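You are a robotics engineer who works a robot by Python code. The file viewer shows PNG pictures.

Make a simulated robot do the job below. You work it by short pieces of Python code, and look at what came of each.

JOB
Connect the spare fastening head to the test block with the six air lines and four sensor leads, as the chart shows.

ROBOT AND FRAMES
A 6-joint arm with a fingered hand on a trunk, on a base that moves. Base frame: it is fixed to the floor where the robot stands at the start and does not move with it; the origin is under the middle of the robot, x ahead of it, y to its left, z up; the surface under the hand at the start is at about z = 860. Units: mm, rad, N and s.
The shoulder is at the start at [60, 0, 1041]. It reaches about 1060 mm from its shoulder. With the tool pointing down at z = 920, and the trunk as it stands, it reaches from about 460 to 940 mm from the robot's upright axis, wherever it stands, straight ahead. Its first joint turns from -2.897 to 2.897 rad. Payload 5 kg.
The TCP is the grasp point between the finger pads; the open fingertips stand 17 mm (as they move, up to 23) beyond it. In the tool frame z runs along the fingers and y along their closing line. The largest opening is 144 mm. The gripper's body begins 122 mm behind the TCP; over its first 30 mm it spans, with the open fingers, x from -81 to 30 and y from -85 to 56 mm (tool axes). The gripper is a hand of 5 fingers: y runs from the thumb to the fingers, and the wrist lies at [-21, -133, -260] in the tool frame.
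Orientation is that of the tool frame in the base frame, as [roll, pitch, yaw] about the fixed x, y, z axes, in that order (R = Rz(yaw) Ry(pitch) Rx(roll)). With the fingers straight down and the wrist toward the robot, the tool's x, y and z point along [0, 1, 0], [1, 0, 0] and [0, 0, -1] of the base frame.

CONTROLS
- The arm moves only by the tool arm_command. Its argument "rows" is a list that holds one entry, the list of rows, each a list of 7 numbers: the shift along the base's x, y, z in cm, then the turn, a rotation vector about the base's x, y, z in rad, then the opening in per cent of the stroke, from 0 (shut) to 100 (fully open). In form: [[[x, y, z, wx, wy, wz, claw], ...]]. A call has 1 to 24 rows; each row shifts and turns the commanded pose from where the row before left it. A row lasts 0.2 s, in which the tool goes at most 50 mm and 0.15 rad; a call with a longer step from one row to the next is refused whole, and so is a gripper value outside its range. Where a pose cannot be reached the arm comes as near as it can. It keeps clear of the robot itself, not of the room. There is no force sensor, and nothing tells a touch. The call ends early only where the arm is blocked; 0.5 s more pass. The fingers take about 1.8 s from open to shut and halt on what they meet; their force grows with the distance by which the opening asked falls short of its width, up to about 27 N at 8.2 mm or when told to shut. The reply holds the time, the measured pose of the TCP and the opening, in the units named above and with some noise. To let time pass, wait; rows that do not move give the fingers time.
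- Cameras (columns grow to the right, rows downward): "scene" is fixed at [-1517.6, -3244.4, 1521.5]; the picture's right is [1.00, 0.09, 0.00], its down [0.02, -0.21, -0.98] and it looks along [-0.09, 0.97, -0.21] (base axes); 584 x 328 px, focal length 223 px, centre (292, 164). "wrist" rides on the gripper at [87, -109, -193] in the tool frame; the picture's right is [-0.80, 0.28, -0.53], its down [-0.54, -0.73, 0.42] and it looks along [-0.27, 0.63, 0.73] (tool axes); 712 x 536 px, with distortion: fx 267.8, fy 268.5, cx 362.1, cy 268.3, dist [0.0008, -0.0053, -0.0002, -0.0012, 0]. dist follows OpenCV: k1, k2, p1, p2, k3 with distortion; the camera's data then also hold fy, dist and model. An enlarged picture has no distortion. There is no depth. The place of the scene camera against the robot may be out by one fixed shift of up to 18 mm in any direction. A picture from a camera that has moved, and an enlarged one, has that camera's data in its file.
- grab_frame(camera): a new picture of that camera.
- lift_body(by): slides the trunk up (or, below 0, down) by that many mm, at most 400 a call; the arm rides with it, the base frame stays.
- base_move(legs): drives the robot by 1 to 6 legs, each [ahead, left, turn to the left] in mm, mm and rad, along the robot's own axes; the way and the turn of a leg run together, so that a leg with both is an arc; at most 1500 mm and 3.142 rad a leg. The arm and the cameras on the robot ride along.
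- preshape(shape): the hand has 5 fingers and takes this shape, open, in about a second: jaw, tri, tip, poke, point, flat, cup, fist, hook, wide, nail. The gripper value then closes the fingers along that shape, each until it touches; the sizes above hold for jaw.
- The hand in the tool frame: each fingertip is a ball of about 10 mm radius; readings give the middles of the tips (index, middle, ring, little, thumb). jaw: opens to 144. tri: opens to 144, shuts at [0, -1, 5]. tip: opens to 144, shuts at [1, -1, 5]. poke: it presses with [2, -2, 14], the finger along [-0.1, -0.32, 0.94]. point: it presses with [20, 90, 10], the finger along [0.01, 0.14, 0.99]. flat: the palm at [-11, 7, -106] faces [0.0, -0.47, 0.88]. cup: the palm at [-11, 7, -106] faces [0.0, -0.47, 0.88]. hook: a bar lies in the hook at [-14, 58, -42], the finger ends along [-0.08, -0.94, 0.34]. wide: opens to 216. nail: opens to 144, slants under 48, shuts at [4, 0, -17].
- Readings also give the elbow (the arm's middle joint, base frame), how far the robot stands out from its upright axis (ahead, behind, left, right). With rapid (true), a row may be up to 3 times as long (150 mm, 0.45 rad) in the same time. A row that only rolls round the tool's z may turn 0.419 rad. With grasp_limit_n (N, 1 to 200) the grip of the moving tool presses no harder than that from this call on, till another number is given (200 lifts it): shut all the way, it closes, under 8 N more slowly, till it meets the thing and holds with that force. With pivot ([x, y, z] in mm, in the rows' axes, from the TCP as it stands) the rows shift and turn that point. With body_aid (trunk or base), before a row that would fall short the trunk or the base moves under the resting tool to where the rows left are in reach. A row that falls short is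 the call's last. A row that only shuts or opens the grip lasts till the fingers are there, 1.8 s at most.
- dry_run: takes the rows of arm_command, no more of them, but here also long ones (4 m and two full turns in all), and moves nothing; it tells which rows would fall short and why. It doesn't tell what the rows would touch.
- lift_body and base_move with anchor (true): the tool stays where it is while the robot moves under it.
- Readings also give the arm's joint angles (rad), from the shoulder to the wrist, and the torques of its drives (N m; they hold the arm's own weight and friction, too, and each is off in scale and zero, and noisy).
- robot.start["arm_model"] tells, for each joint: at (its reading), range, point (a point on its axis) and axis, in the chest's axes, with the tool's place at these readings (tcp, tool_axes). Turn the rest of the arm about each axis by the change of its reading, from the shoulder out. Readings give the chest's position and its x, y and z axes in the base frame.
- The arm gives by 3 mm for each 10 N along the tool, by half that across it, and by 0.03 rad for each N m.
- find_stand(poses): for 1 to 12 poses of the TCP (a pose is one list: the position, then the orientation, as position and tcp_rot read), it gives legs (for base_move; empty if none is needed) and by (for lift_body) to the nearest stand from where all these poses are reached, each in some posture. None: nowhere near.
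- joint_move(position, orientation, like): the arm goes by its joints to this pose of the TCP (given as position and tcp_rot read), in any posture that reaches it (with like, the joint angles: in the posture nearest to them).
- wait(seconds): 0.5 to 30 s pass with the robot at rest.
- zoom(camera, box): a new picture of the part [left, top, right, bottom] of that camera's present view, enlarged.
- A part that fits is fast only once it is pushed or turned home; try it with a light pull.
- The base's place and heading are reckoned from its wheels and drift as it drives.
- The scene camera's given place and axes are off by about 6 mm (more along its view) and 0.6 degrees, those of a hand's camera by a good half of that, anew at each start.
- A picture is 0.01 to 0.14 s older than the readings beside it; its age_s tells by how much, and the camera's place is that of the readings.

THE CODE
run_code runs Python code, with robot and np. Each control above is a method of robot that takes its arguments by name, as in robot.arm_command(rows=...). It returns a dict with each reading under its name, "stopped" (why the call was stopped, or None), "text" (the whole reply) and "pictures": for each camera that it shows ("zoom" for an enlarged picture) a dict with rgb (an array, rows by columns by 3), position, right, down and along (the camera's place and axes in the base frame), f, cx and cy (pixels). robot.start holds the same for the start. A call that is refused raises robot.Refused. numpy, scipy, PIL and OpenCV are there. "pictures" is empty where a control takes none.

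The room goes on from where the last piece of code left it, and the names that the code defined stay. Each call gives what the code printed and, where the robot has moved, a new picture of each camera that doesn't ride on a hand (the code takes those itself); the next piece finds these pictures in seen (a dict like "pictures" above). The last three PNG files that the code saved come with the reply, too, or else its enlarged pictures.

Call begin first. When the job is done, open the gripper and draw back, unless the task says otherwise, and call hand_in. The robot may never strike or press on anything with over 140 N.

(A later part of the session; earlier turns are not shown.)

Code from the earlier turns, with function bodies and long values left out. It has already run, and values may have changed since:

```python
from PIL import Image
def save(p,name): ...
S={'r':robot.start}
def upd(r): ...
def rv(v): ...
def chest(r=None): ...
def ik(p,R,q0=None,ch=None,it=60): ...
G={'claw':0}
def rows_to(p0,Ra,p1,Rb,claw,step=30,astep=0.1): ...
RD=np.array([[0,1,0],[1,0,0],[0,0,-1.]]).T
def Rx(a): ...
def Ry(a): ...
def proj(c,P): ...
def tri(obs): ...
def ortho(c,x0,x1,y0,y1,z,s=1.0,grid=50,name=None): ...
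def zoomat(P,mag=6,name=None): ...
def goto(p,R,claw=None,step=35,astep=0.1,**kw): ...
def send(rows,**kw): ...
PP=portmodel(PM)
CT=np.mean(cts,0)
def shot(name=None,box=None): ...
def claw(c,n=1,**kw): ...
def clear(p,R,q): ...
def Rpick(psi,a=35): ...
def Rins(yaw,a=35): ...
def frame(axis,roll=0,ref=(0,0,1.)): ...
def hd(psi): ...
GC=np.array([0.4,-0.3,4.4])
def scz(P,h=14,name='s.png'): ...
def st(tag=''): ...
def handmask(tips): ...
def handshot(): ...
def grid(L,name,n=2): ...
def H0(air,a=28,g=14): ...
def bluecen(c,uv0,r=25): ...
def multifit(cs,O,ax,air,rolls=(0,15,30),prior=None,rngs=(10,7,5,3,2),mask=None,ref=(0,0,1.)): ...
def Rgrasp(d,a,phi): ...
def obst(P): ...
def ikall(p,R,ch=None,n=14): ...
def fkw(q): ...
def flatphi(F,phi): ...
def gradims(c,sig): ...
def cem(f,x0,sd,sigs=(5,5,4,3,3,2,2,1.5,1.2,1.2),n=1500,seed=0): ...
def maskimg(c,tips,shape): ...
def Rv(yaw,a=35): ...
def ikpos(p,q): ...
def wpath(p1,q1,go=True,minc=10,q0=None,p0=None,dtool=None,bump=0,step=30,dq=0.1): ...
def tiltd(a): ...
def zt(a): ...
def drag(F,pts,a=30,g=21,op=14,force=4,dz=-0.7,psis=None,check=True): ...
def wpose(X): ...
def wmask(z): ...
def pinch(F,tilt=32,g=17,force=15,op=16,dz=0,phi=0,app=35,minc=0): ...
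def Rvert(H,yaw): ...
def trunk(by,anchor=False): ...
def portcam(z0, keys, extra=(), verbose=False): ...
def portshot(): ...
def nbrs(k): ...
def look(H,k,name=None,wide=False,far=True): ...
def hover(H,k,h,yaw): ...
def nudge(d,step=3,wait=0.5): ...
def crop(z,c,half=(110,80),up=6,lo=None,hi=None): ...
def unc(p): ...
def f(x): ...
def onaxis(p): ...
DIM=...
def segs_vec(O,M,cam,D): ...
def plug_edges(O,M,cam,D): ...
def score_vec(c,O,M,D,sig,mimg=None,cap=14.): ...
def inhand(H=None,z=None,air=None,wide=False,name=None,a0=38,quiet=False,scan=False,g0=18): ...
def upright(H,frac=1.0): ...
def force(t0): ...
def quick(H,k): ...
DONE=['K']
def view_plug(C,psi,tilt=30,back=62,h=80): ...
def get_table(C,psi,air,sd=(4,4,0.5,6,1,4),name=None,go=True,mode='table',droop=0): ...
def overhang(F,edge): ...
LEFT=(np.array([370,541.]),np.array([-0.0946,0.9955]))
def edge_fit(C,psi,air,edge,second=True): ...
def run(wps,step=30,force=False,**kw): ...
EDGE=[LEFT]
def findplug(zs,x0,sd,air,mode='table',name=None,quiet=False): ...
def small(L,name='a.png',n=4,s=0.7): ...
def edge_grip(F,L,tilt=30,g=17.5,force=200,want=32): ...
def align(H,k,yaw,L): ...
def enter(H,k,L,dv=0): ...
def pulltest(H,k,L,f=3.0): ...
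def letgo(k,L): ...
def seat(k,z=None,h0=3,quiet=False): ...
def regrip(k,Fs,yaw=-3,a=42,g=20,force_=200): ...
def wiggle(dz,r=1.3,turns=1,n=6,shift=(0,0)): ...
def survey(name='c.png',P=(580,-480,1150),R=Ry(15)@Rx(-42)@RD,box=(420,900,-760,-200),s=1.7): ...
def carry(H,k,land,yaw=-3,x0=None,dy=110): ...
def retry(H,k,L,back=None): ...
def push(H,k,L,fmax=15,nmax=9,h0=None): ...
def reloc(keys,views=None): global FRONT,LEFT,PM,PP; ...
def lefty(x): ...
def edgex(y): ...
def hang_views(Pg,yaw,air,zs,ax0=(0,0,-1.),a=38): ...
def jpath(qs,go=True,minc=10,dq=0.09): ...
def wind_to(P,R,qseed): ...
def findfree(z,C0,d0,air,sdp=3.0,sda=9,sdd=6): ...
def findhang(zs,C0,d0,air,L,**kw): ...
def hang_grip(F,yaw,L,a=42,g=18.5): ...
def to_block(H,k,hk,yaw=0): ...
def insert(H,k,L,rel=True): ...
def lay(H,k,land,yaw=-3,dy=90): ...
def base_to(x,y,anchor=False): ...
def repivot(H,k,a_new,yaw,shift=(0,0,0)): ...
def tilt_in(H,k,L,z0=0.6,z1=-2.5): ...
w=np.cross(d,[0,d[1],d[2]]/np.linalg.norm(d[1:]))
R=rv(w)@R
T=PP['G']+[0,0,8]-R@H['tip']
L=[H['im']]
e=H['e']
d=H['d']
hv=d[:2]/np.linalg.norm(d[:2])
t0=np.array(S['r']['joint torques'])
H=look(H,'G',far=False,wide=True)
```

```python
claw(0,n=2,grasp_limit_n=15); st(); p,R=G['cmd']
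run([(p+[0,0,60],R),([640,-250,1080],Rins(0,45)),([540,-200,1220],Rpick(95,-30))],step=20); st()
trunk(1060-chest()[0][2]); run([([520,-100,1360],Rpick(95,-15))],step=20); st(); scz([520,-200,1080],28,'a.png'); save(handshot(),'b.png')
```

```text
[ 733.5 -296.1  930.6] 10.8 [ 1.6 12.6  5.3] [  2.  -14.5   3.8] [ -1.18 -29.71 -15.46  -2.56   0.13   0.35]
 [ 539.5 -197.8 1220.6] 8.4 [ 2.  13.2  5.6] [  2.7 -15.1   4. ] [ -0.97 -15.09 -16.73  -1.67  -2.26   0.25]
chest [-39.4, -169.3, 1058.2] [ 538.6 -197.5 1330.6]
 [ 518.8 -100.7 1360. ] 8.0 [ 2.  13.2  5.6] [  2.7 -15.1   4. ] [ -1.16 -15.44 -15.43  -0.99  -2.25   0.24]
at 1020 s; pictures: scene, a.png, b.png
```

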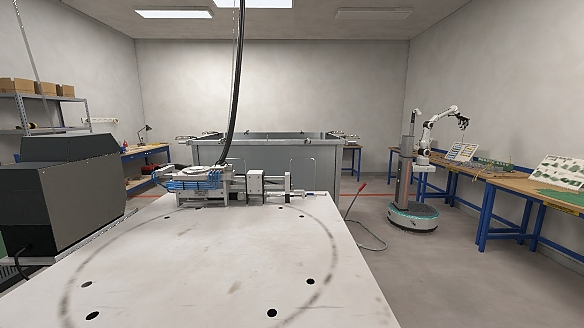

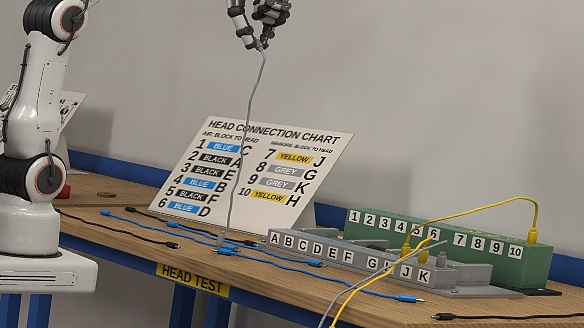

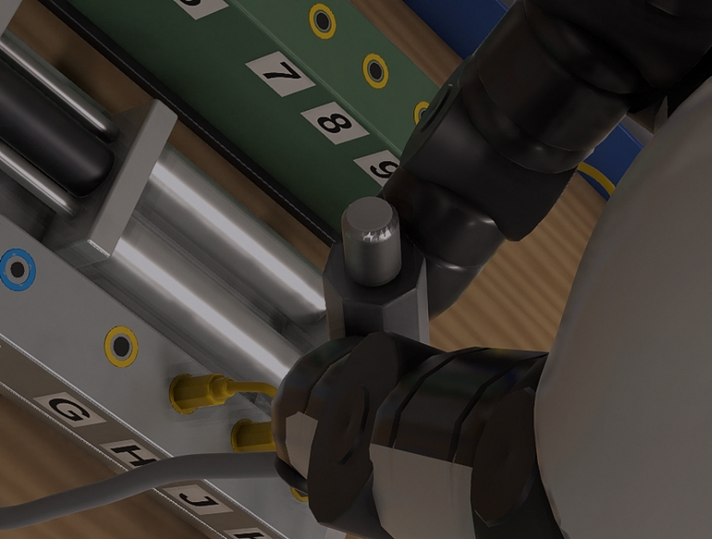

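```python
base_to(0,0); run([([500,70,1335],Rpick(95,-15))],step=10); upd(robot.wait(seconds=1.5))
run([([495,90,1290],Rpick(95,-15)),([490,220,1220],Rpick(95,-20))],step=15); trunk(910-chest()[0][2])
run([([487,400,980],Rpick(95,-25)),([485,470,900],Rpick(95,-30)),([485,480,883],Rpick(95,-30))],step=15); upd(robot.wait(seconds=0.5)); st()
claw(18,grasp_limit_n=200); nudge([0,0,45],step=10)
run([view_plug(np.array([485,480.]),95)]); upd(robot.wait(seconds=0.5)); d=shot(); ortho(d,380,700,250,620,867,2,name='c.png');
```

```text
base [1.1, 1.8, -0.01] None [ 559.6   69.5 1359.8]
chest [-0.2, 2.1, 910.5] [ 490.7  220.1 1073.6]
 [485.1 478.2 879.9] 6.1 [ 1.2 13.2  6.8] [  1.6 -15.1   4.4] [ -1.16 -29.85 -15.09  -2.56  -0.89   0.31]
at 1049 s; pictures: scene, c.png
```

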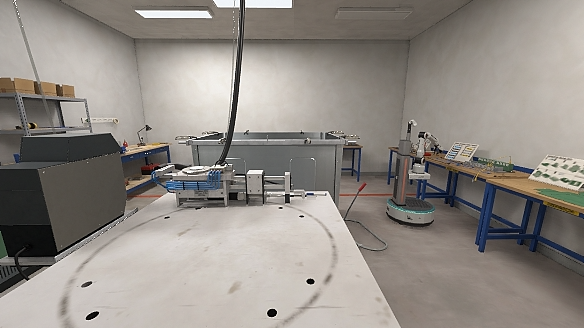

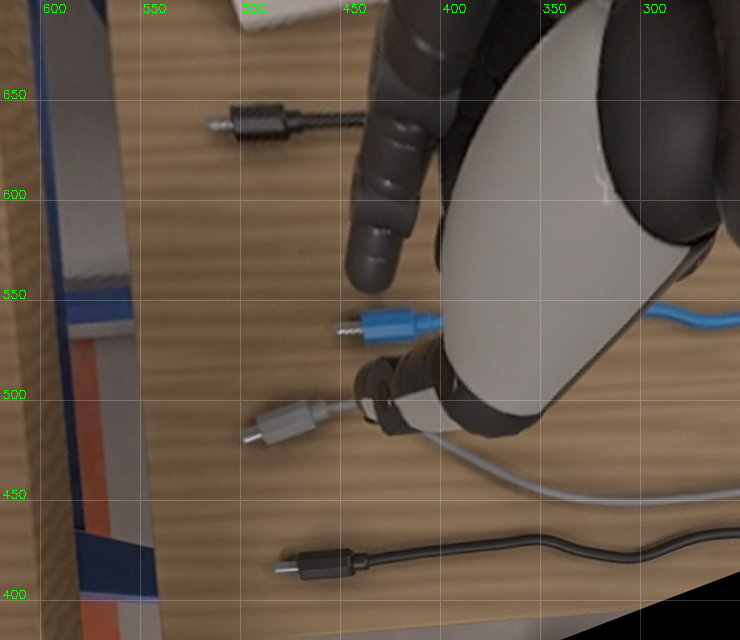

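```python
reloc(['A','B','C','D','E','1','2','3','4'],[([640,-40,1060],RD),([700,-120,1080],Ry(10)@Rx(-10)@RD)])
EDGE[0]=LEFT
run([([520,300,1020],Rpick(100,25))],step=40)
F=get_table([488,477],113,False); L=[F['im']]
if F['s']>9:
    z=drag(F,[[484,515],[482,lefty(482)+8]],g=21,op=13,psis=[100,96])
    F=get_table([482,lefty(482)+13],96,False,(3,3,2,8,7,14),mode='edge',droop=6); L.append(F['im'])
    if F['s']>8: H=edge_grip(F,L,tilt=32,g=19)
small(L)
```

```text
reloc ['A', '1', '2', 'A', 'B', 'C', 'D', '1', '2', '3', '4'] shift [ 2.79 -1.39] rot -0.21 res 0.90
plug C [487.59 474.7  866.87] psi 110.4 droop -0.4 roll -13 s 12.0 oh 0.0 152 / 196
wp [491.2  465.85 912.97] q [-0.67  0.07  0.    1.92  0.4   0.48 -0.04] err 0.0 jump 0.13 |j6| 0.48 lim 0.64 (61.0, 'table', 'thIP')
wp [491.2  465.85 889.97] q [-0.67  0.09  0.    1.96  0.49  0.42 -0.1 ] err 0.0 jump 0.09 |j6| 0.42 lim 0.61 (38.0, 'table', 'thIP')
wp [491.2  465.85 877.97] q [-0.67  0.11  0.    1.97  0.54  0.4  -0.14] err 0.0 jump 0.05 |j6| 0.40 lim 0.59 (26.0, 'table', 'thIP')
wp [484.74 512.54 877.97] q [-0.83  0.14  0.    1.93 -0.24  0.31  0.88] err 0.0 jump 0.56 |j6| 0.31 lim 0.61 (26.0, 'table', 'thIP')
wp [482.56 555.15 877.97] q [-0.92  0.22  0.    1.83 -0.59  0.39  1.29] err 0.0 jump 0.41 |j6| 0.39 lim 0.74 (26.0, 'table', 'thIP')
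Traceback (most recent call last):
  File "code103", line 7, in <module>
    z=drag(F,[[484,515],[482,lefty(482)+8]],g=21,op=13,psis=[100,96])
  File "code48", line 18, in drag
    if not ok: plan(wps+[(T,Rp)]+ends); raise RuntimeError('plan')
                                        ^^^^^^^^^^^^^^^^^^^^^^^^^^
RuntimeError: plan
at 1062 s; pictures: scene, 1311_zoom.png, 1312_zoom.png, 1316_zoom.png
```

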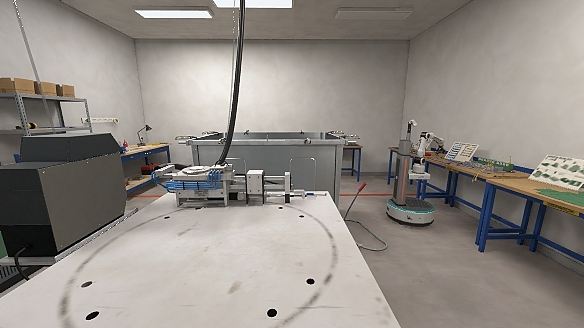

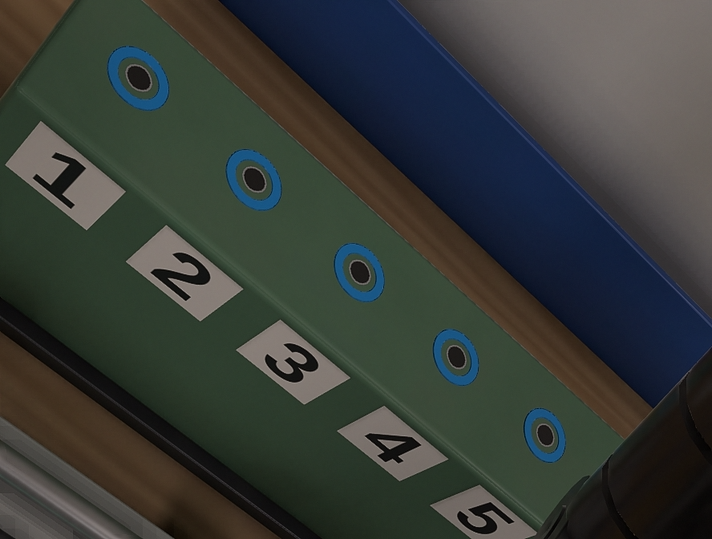

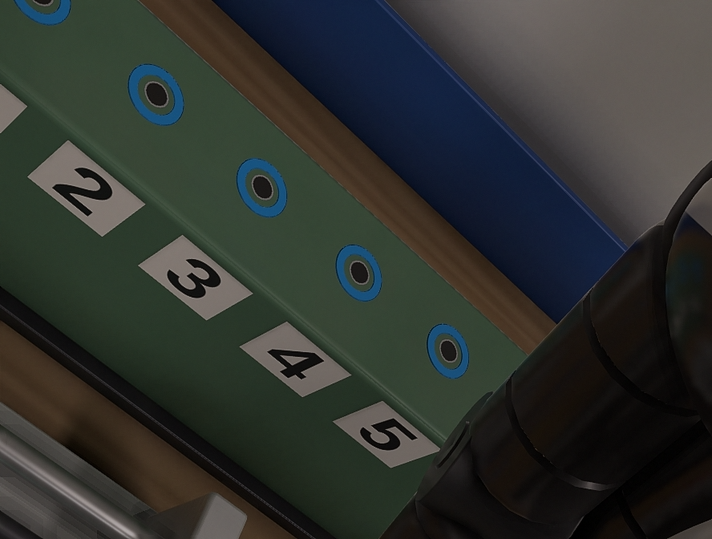

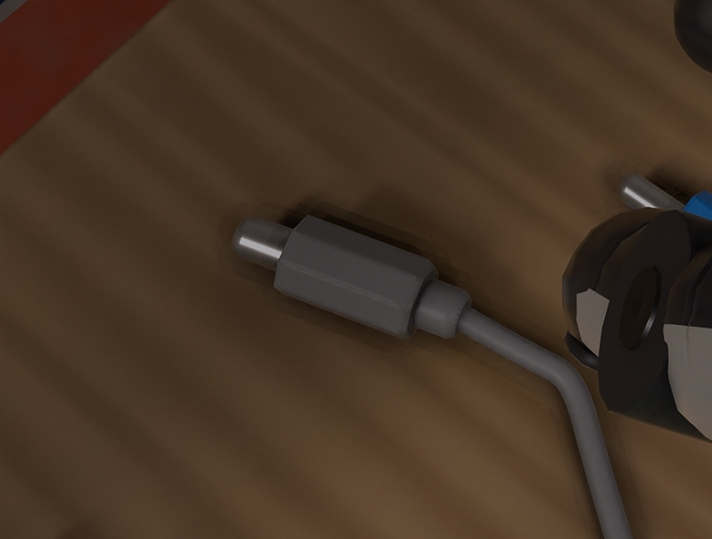

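```python
import inspect
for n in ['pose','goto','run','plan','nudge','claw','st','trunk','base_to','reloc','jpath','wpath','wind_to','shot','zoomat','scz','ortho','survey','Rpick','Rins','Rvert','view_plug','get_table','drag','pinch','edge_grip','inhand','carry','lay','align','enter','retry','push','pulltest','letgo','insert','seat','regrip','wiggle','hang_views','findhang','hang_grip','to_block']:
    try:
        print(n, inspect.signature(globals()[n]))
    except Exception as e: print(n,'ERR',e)
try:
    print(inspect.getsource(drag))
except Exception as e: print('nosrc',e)
print(F, PP, DONE)
st()
```

```text
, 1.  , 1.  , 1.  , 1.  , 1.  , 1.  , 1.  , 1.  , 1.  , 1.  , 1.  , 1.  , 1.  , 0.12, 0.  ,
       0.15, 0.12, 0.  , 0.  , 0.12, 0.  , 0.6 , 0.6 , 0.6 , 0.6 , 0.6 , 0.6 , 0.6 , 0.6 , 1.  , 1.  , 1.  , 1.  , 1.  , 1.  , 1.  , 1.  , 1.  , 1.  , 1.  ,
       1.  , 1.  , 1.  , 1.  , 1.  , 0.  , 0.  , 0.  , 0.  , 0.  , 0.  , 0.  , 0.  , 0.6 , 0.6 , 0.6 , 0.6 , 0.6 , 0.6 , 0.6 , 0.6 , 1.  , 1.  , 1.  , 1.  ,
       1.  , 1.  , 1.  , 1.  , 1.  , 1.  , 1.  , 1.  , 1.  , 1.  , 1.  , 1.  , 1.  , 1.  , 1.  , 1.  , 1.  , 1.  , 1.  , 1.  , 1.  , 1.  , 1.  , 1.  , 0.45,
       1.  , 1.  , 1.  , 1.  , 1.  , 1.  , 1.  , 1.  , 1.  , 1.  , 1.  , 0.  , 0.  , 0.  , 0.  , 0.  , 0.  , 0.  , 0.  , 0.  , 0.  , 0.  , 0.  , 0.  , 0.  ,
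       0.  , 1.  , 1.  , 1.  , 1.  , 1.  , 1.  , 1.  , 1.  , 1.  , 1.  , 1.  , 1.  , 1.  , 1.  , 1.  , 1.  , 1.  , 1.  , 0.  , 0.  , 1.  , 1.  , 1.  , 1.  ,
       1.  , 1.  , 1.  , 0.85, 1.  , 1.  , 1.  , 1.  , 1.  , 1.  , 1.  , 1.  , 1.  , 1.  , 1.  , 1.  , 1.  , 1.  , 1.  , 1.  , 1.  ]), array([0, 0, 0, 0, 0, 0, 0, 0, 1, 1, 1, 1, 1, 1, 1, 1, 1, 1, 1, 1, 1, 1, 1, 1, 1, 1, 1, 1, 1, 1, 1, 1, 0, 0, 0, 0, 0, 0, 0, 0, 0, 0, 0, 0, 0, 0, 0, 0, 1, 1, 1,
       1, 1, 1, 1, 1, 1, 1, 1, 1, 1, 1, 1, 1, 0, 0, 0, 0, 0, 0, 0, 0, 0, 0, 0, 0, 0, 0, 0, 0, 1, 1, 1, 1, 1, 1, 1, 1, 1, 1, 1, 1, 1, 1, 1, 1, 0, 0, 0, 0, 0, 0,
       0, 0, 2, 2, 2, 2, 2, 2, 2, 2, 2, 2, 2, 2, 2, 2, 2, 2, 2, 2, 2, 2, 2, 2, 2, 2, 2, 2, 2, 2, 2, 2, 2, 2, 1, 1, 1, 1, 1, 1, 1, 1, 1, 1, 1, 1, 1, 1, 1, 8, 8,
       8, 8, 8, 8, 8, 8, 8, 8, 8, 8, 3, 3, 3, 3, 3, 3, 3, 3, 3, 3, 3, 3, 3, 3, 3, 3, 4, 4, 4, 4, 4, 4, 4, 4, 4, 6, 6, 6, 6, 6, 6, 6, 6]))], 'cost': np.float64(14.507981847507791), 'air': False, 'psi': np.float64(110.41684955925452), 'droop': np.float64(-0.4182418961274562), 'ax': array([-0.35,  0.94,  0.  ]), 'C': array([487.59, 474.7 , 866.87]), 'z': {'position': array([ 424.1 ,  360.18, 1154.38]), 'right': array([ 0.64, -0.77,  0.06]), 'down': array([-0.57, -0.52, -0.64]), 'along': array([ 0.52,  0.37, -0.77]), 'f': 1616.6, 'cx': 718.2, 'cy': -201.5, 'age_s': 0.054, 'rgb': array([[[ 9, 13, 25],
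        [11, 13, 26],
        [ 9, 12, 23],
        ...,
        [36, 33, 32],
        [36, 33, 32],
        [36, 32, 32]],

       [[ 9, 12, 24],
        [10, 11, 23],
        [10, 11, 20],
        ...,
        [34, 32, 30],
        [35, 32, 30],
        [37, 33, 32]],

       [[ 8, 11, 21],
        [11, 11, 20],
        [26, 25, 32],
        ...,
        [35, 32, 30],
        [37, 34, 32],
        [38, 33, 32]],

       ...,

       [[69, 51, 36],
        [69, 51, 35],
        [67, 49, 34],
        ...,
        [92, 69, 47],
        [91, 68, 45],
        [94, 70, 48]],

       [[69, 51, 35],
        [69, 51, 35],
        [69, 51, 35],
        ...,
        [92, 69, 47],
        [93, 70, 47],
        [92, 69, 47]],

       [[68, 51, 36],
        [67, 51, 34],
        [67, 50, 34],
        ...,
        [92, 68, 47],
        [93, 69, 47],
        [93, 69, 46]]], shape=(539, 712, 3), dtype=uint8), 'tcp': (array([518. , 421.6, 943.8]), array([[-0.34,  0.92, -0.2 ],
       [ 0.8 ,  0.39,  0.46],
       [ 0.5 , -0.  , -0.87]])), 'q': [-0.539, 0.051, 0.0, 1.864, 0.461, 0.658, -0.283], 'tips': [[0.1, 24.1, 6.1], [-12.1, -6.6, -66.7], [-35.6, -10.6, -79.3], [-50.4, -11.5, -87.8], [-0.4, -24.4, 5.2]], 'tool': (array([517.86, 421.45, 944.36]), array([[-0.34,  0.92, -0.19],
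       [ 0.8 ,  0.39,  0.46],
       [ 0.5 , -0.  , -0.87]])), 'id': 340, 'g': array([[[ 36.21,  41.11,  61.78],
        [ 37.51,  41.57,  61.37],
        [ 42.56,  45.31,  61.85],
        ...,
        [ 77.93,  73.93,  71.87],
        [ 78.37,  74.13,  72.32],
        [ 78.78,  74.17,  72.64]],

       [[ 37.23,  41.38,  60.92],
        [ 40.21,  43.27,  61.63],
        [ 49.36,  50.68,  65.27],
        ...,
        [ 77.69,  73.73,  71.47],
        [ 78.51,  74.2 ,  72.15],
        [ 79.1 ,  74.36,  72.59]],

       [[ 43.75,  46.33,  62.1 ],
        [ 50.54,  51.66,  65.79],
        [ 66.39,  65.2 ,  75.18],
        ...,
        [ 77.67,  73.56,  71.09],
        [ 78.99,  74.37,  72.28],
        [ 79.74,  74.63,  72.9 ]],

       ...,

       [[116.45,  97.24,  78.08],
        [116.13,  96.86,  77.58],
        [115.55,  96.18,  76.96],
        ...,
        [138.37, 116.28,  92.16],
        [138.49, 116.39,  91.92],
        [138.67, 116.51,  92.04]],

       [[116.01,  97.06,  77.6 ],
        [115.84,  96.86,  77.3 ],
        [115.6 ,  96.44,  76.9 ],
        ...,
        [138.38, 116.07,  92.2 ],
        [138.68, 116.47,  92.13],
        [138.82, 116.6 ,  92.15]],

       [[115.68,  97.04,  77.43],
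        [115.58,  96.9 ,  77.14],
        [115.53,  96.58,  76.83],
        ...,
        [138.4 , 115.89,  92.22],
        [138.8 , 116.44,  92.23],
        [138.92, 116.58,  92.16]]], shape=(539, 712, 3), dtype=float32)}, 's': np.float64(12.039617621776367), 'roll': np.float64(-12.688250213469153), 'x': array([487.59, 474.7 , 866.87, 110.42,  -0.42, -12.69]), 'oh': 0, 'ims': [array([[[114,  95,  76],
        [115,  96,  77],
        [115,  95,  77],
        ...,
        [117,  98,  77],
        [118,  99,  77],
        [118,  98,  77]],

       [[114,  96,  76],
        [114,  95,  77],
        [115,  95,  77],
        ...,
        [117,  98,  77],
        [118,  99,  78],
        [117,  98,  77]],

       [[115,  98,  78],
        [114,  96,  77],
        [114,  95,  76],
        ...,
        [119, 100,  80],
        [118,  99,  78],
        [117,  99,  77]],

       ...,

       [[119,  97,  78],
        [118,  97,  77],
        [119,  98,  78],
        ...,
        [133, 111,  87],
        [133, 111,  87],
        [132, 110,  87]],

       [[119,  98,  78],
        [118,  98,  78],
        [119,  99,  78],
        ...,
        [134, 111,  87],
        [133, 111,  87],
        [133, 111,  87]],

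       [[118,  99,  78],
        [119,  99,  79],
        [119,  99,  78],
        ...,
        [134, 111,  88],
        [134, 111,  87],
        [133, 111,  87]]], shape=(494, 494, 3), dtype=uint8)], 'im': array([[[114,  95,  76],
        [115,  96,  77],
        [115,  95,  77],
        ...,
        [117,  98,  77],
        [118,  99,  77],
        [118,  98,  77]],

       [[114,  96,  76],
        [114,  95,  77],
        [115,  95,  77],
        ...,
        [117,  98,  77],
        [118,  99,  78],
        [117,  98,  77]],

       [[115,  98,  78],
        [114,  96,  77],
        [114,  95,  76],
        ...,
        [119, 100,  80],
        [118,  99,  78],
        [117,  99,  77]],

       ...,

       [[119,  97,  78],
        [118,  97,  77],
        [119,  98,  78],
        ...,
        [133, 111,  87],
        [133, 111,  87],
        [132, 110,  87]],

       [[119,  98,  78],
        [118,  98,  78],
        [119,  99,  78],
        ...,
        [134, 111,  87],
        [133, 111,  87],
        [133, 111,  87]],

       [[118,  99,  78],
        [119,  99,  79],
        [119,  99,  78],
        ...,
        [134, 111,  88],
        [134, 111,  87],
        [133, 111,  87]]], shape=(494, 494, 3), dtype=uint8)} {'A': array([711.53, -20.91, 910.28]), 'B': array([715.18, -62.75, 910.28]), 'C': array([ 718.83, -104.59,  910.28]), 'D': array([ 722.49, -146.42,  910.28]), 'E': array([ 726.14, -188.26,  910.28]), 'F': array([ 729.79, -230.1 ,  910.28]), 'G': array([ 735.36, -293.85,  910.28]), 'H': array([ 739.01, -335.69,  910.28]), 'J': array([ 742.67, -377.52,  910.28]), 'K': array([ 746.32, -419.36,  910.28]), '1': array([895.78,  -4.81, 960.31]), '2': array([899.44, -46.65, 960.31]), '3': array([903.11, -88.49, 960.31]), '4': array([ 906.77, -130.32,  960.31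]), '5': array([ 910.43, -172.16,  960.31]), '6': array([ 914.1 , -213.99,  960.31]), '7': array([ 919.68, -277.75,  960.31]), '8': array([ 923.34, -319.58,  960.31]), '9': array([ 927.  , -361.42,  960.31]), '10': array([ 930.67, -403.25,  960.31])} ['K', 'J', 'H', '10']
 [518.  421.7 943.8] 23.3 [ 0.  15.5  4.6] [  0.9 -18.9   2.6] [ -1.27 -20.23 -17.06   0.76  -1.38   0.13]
at 1062 s; pictures: none, as the robot has not moved
```

```python
import inspect
trunk(880-chest()[0][2],True)
F=get_table(F['C'],F['psi'],False,name='a.png'); print(F['C'],F['psi'],F['s'])
try:
    z=drag(F,[[485,500],[484,520],[482,lefty(482)+8]],g=21,op=13,psis=[105,100,96])
    Image.fromarray(z['rgb']).save('b.png')
except RuntimeError as e: print('ERR',e)
```

```text
chest [-1.0, 2.9, 882.6] [518.1 421.5 944. ]
plug C [488.12 474.7  866.9 ] psi 110.3 droop -0.2 roll -13 s 12.3 oh 0.0 159 / 196
[488.12 474.7  866.9 ] 110.33508912502123 12.252701344692923
wp [491.72 465.85 912.97] q [-0.67  0.05  0.    1.88  0.32  0.55  0.01] err 0.0 jump 0.08 |j6| 0.55 lim 0.69 (61.0, 'table', 'thIP')
wp [491.72 465.85 889.97] q [-0.67  0.07  0.    1.91  0.39  0.49 -0.04] err 0.0 jump 0.07 |j6| 0.49 lim 0.65 (38.0, 'table', 'thIP')
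wp [491.72 465.85 877.97] q [-0.67  0.08  0.    1.93  0.43  0.46 -0.06] err 0.0 jump 0.04 |j6| 0.46 lim 0.63 (26.0, 'table', 'thIP')
wp [485.95 497.62 877.97] q [-0.76  0.1   0.    1.91  0.11  0.39  0.41] err 0.0 jump 0.47 |j6| 0.39 lim 0.66 (26.0, 'table', 'thIP')
wp [484.74 517.54 877.97] q [-0.83  0.12  0.    1.88 -0.24  0.39  0.84] err 0.0 jump 0.43 |j6| 0.39 lim 0.69 (26.0, 'table', 'thIP')
wp [482.56 555.15 877.97] q [-0.91  0.19  0.    1.79 -0.53  0.45  1.19] err 0.0 jump 0.35 |j6| 0.45 lim 0.77 (26.0, 'table', 'thIP')
ERR plan
at 1065 s; pictures: scene, a.png
```

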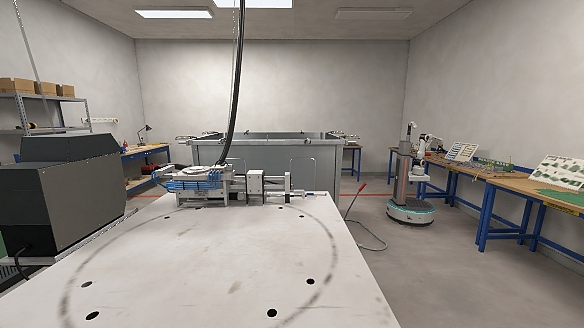

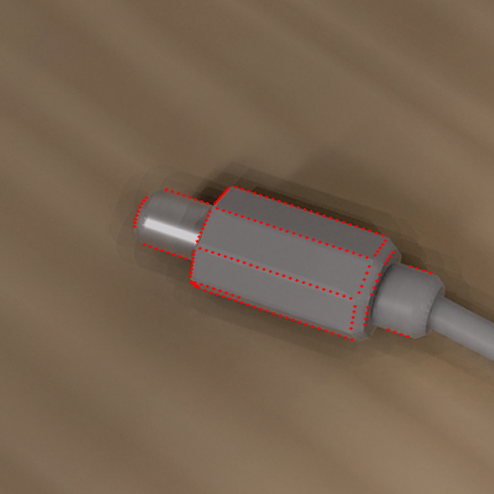

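```python
ye=lefty(482)+8
try:
    z=drag(F,[[488,482],[487,495],[486,508],[484,521],[483,538],[482,ye]],g=21,op=13,psis=[108,106,104,102,99,97])
    Image.fromarray(z['rgb']).save('b.png')
    EDGE[0]=LEFT
    F=get_table([482,ye+7],97,False,mode='edge',name='a.png',sd=(4,5,1.5,8,5,10),droop=3); print(F['C'],F['psi'],F['s'],F['oh'])
except RuntimeError as e: print('ERR',e)
```

```text
down [492.1 464.4 879.2] 19.6 [ 1.2 19.3  6. ] [  0.4 -20.2   4.1] [ -0.84 -19.87 -16.64   0.45  -1.84   0.02]
shut [492.6 464.9 879.3] 8.4 [ 1.9 10.9  6.6] [  0.1 -14.2   3.6] [ -1.15 -19.54 -15.85   0.13  -1.46   0.01]
drag [489.  478.4 879.2] 8.5 [ 1.7 10.5  5.7] [  0.1 -14.2   3.6] [ -2.13 -18.76 -15.65   0.13  -1.85   0.04]
drag [488.8 492.4 879.9] 8.3 [ 2.  10.3  4.4] [  0.1 -14.2   3.6] [ -2.37 -18.78 -15.35   0.1   -1.98  -0.02]
drag [486.8 505.3 879.6] 9.1 [ 2.  10.3  4.4] [  0.  -12.2   2.8] [ -2.39 -19.19 -15.76  -0.13  -2.16  -0.01]
drag [485.7 516.3 881.5] 7.2 [ 2.  10.3  4.4] [  0.2 -12.6   4. ] [ -2.15 -19.88 -15.32  -0.19  -2.22  -0.01]
drag [484.7 534.2 881. ] 7.2 [ 2.  10.3  4.4] [  0.2 -12.6   4. ] [ -2.96 -18.64 -14.65  -0.49  -2.01  -0.01]
drag [483.2 553.8 880.8] 5.5 [ 2.  10.3  4.4] [  1.4 -12.8   4.3] [ -0.53 -21.17 -15.6   -0.55  -1.92  -0.13]
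plug C [479.82 561.42 859.28] psi 104.4 droop 23.7 roll -14 s 10.1 oh 24.9 133 / 190
[479.82 561.42 859.28] 104.42128359929316 10.132567442651354 24.905501063725495
at 1079 s; pictures: scene, b.png, a.png
```

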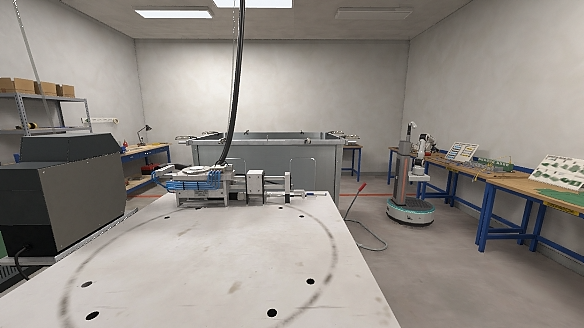

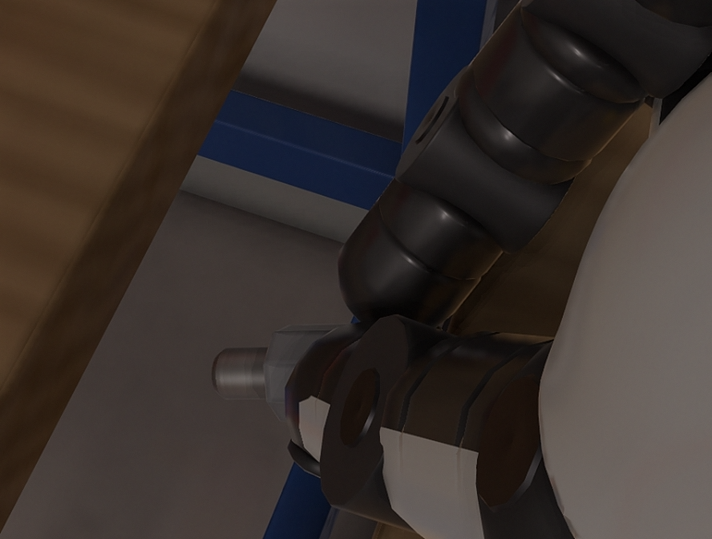

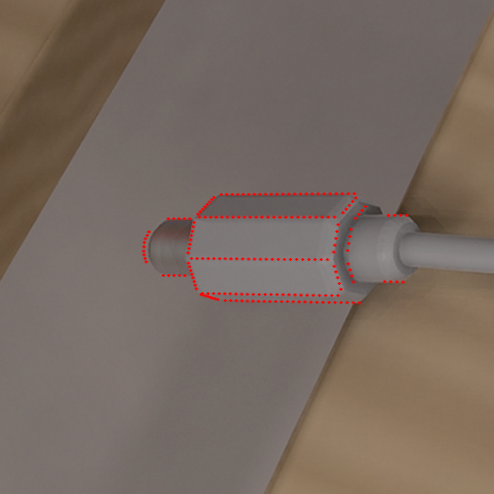

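```python
base_to(-40,0,True)
F=get_table(F['C'],F['psi'],False,mode='edge',name='a.png',sd=(4,5,1.5,5,4,10),droop=F['droop']); print(F['C'],F['psi'],F['s'],F['oh'])
for k in 'G':
    for a in (40,50):
        R=Rins(-3,a); q,e=ik(PP[k]+[0,0,30],R,[0.3,0.2,0,1.5,-1.2,0.9,0]); print(k,a,q,e,clear(PP[k]+[0,0,30],R,q)[0])
```

```text
base [-41.7, -2.2, -0.01] None [499.  502.9 947.9]
plug C [480.99 563.44 858.42] psi 104.3 droop 23.8 roll -12 s 8.9 oh 26.8 130 / 188
[480.99 563.44 858.42] 104.27843695233301 8.927269779448055 26.819955535053197
G 40 [ 0.16  0.46  0.    1.34 -1.21  0.8  -0.04] 0.003211800209806126 (15.0, 'head', 'idxmid')
G 50 [ 0.22  0.47  0.    1.26 -0.89  0.8  -0.25] 0.002646135474883046 (20.0, 'head', 'idxmid')
at 1082 s; pictures: scene, a.png
```

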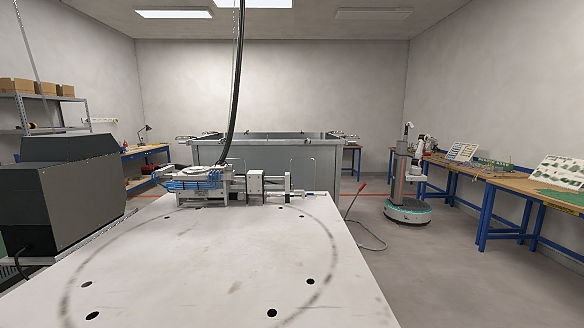

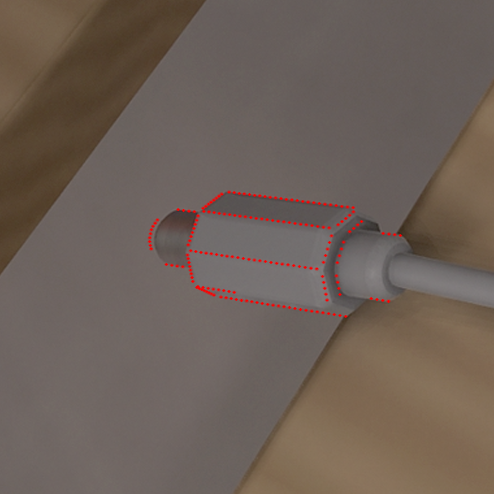

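```python
L=[]
H=edge_grip(F,L,tilt=30,g=19)
grid(L).save('a.png') if hasattr(grid(L),'save') else Image.fromarray(grid(L)).save('a.png')
```

```text
above [480.7 559.9 873.8] 23.1 [ 0.3 21.   4.8] [ -0.2 -22.8   5.1] [ -1.35 -25.41 -17.22  -0.22  -2.38   0.08]
at [481.4 565.1 861. ] 25.5 [ 0.3 21.   4.8] [  1.5 -21.8   4.2] [  0.02 -24.88 -15.85  -0.64  -2.1   -0.13]
[ 0.08  1.72  0.03 -0.09  0.21 -0.1 ]
shut [480.3 563.9 861.7] 8.4 [ 1.6 16.5  5.7] [  1.2 -17.2   5.2] [ -0.55 -25.15 -16.74  -0.26  -2.44  -0.03]
plug C [485.18 563.98 852.66] psi 108.0 droop 39.7 roll 17 s 3.3 oh 25.1 64 / 180
Traceback (most recent call last):
  File "code111", line 2, in <module>
    H=edge_grip(F,L,tilt=30,g=19)
  File "code65", line 35, in edge_grip
    if F['s']<5: raise RuntimeError('poor fit')
                 ^^^^^^^^^^^^^^^^^^^^^^^^^^^^^^
RuntimeError: poor fit
at 1092 s; pictures: scene, 1360_zoom.png
```

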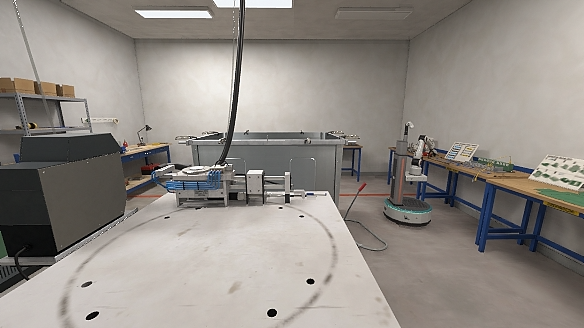

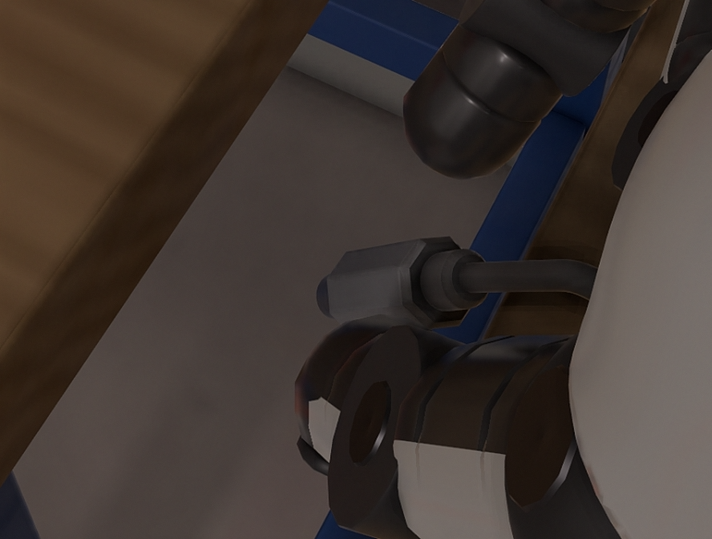

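```python
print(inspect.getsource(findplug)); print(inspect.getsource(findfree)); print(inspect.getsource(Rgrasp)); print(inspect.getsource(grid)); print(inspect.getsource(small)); print(GC)
C0=np.array([479,574,848.])
z1=zoomat(C0,6)
run([view_plug(C0,104)]); upd(robot.wait(seconds=0.5)); z2=zoomat(C0,6)
run([view_plug(C0,125,back=30,h=70)]); upd(robot.wait(seconds=0.5)); z3=zoomat(C0,6)
L=[]
d0=np.r_[hd(104)[:2]*np.cos(0.8),-np.sin(0.8)]
Fh=findhang([z1,z2,z3],C0,d0,False,L)
small(L)
```

```text
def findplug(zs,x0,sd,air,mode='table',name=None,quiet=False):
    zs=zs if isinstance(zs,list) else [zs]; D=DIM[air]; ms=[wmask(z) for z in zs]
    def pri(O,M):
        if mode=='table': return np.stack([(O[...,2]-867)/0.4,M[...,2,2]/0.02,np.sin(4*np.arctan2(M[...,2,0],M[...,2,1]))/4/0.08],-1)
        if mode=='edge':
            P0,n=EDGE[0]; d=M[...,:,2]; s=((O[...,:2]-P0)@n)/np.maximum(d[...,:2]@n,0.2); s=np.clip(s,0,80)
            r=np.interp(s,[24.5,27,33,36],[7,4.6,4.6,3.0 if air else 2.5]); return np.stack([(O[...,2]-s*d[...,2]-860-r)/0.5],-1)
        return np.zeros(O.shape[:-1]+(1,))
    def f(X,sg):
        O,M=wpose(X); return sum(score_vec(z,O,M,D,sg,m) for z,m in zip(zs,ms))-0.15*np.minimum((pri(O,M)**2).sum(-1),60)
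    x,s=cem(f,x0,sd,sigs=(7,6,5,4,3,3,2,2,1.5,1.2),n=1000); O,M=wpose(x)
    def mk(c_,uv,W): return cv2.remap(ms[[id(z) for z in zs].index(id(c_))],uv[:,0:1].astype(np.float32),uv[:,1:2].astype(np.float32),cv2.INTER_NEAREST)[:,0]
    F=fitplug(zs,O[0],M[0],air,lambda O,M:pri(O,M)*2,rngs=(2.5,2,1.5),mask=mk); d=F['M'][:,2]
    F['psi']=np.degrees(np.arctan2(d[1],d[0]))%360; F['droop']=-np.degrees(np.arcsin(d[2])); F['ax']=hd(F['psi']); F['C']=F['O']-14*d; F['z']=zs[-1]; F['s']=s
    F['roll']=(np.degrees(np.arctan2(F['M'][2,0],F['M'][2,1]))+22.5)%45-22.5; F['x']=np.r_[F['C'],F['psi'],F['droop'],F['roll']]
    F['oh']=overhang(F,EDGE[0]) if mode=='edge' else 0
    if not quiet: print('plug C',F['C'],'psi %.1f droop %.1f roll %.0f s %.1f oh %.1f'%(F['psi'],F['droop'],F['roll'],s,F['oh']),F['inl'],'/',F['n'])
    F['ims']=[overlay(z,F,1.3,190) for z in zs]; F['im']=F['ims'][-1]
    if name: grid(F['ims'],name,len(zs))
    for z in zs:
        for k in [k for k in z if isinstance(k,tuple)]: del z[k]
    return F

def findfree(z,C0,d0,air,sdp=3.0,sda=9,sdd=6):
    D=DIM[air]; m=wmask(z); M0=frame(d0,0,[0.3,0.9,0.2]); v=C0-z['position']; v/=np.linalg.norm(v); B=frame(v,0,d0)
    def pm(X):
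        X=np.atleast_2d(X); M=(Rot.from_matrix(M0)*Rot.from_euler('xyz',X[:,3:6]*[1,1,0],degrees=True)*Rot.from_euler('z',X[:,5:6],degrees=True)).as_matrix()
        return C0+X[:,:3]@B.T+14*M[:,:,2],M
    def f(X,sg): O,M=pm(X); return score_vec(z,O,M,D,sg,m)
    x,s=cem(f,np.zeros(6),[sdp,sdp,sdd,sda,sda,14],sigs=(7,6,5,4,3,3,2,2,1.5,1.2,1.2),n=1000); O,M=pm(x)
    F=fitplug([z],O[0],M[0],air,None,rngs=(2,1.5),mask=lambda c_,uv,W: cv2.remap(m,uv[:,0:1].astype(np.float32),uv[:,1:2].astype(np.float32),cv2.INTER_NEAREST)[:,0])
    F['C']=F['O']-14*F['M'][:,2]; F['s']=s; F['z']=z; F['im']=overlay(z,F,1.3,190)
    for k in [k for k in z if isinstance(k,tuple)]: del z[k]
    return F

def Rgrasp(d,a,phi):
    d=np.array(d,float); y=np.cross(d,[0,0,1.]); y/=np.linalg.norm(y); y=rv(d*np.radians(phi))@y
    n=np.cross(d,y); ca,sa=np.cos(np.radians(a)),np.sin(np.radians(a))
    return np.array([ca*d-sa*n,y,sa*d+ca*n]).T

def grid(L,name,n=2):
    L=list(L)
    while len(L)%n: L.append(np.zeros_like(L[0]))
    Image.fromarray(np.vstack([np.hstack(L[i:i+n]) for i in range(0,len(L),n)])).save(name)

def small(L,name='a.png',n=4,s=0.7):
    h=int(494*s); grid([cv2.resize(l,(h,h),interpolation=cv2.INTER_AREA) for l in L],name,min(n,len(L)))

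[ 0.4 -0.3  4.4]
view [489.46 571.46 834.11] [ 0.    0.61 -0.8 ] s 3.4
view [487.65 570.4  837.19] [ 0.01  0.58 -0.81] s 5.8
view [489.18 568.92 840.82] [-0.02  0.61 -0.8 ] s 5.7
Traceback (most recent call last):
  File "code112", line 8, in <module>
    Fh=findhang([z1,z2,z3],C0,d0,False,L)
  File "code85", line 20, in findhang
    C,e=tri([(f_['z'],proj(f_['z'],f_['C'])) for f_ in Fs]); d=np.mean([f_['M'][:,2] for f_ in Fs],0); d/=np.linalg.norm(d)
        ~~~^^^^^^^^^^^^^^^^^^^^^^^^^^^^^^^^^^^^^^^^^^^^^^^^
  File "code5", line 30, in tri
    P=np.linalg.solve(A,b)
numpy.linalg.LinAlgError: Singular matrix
at 1095 s; pictures: scene, 1362_zoom.png, 1365_zoom.png, 1368_zoom.png
```

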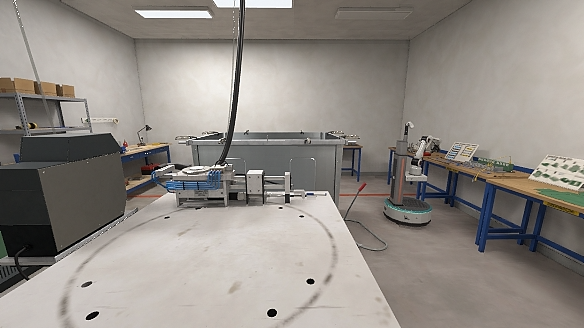

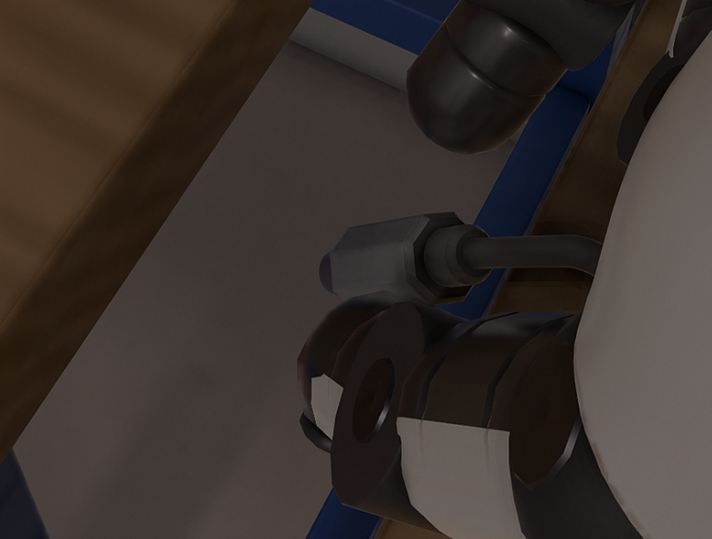

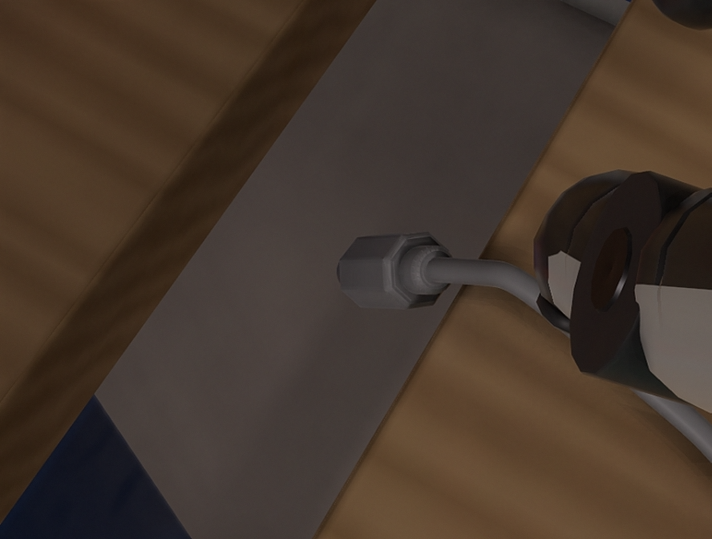

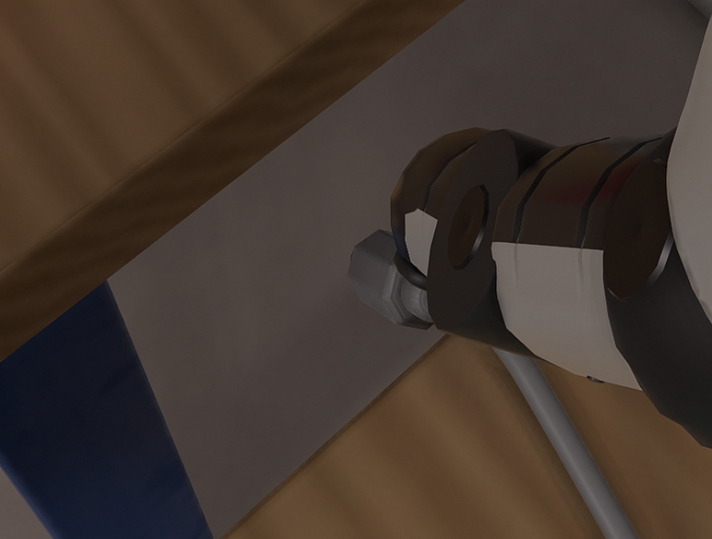

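```python
F=findplug([z1,z3,z2],np.r_[488,570,839,90,53,0],[2,2,3,7,5,14],False,'free'); small(F['ims'],n=3,s=1); print(F['O'],F['M'][:,2],lefty(485))
```

```text
plug C [487.89 568.05 843.93] psi 91.1 droop 52.6 roll 0 s 5.3 oh 0.0 208 / 525
[487.73 576.55 832.81] [-0.01  0.61 -0.79] 549.9072894464682
at 1095 s; pictures: a.png
```

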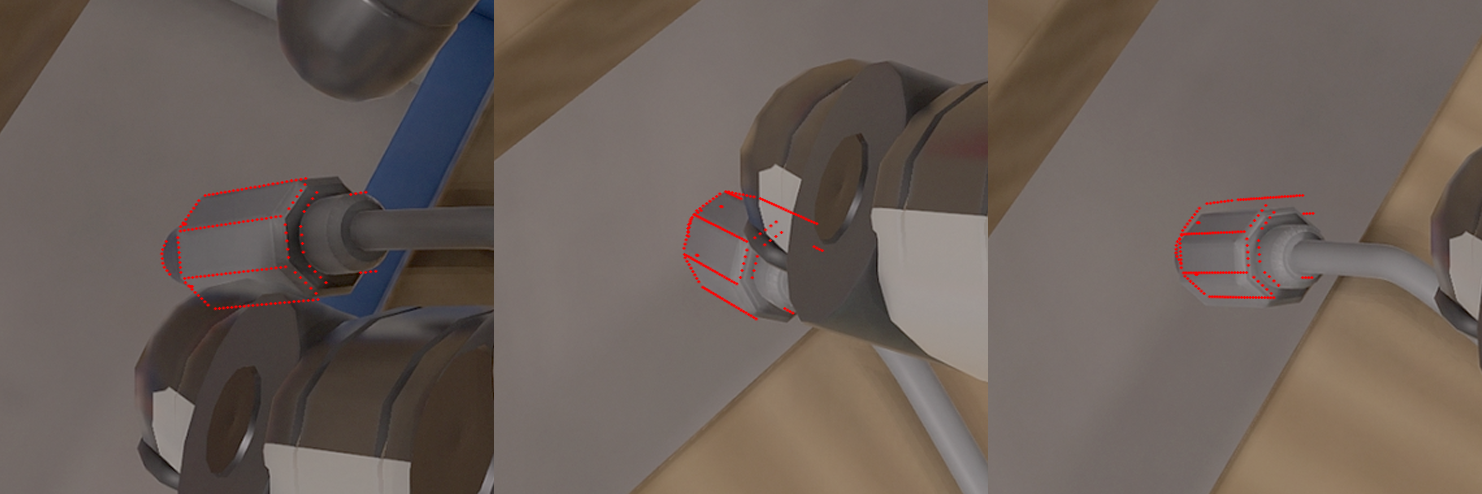

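```python
C0=np.array([488,569,839.])
zs=[]
for psi,tl,back,h in ((125,10,75,55),(85,0,70,55)):
    try:
        run([view_plug(C0,psi,tilt=tl,back=back,h=h)]); upd(robot.wait(seconds=0.5)); zs.append(zoomat(C0,6)); print(zs[-1]['position'])
    except RuntimeError as e: print(e)
L=[]; Fs=[]
for z in zs+[z1,z2]:
    f_=findfree(z,C0,F['M'][:,2],False,sdp=2,sda=6,sdd=4); Fs.append(f_); L.append(f_['im']); print(f_['C'],f_['M'][:,2],f_['s'])
print(tri([(f_['z'],proj(f_['z'],f_['C'])) for f_ in Fs]))
small(L,n=2,s=1)
```

```text
[ 416.24  492.2  1126.03]
[ 386.83  595.35 1114.47]
[487.07 570.56 838.22] [ 0.02  0.59 -0.81] 4.446581232977514
[488.1  567.92 842.43] [ 0.03  0.57 -0.82] 10.343082554183763
[489.04 568.75 841.27] [-0.02  0.61 -0.79] 5.78628081024314
[487.75 570.51 836.84] [ 0.02  0.58 -0.81] 5.82281561617689
(array([485.66, 567.85, 847.03]), [0.8058054802746661, 0.8840704936568059, 0.8883134061082467, 0.8602216646783527])
at 1100 s; pictures: scene, a.png
```

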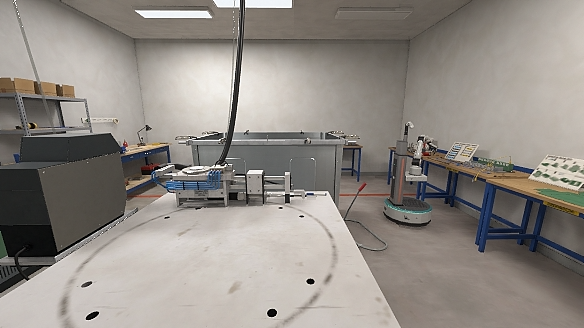

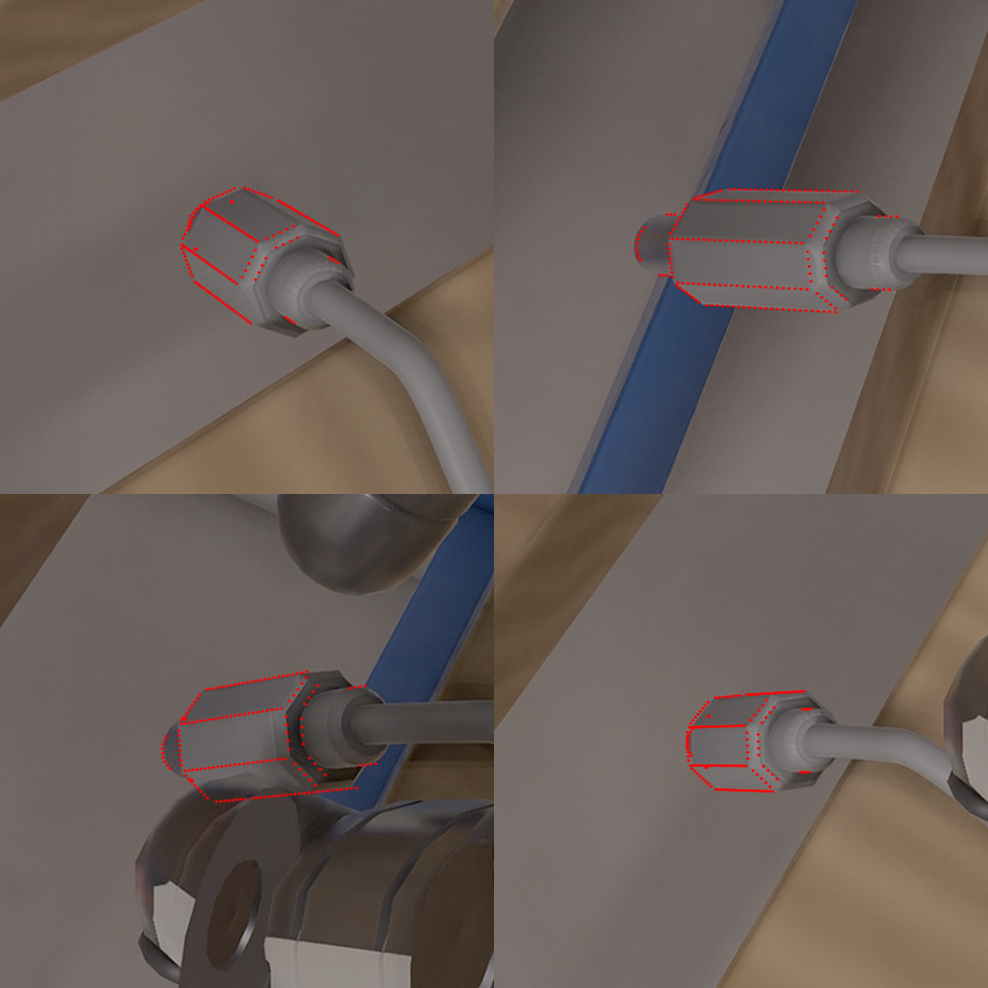

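```python
d=np.array([0.02,0.585,-0.81]); d/=np.linalg.norm(d)
F=dict(C=np.array([487.5,568,843.]),M=frame(d,0,[1,0,0]),air=False,droop=54.); F['O']=F['C']+14*d
L=[]
T,R=pinch(F,tilt=-7,g=19,force=200,op=18)
H=inhand(air=False,a0=47,g0=19); L.append(H['im']); small(L,n=1,s=1)
```

```text
above [486.8 566.  864.9] 22.9 [ 0.2 23.4  5.9] [ -0.2 -24.8   4.6] [ -1.15 -31.71 -16.23  -2.21  -1.34   0.24]
at [486.9 566.5 852.6] 22.9 [ 0.2 23.4  5.9] [ -0.2 -24.8   4.6] [ -1.26 -32.05 -16.02  -2.2   -1.29   0.22]
[-0.8   1.29  1.13 -0.24  0.04 -0.15]
shut [486.9 566.5 852.6] 9.7 [ 0.9 12.7  5. ] [  0.4 -14.3   3.8] [ -1.31 -32.01 -16.05  -2.21  -1.32   0.23]
hand tip [21.36 -1.88 26.83] tilt 47.1 skew -3.2 grip -19.5 off [-0.08  0.24  0.09] pri [ 0.4  -0.91  0.01] 106 / 210 47:5.9 47:5.6 46:5.2
at 1106 s; pictures: scene, a.png
```

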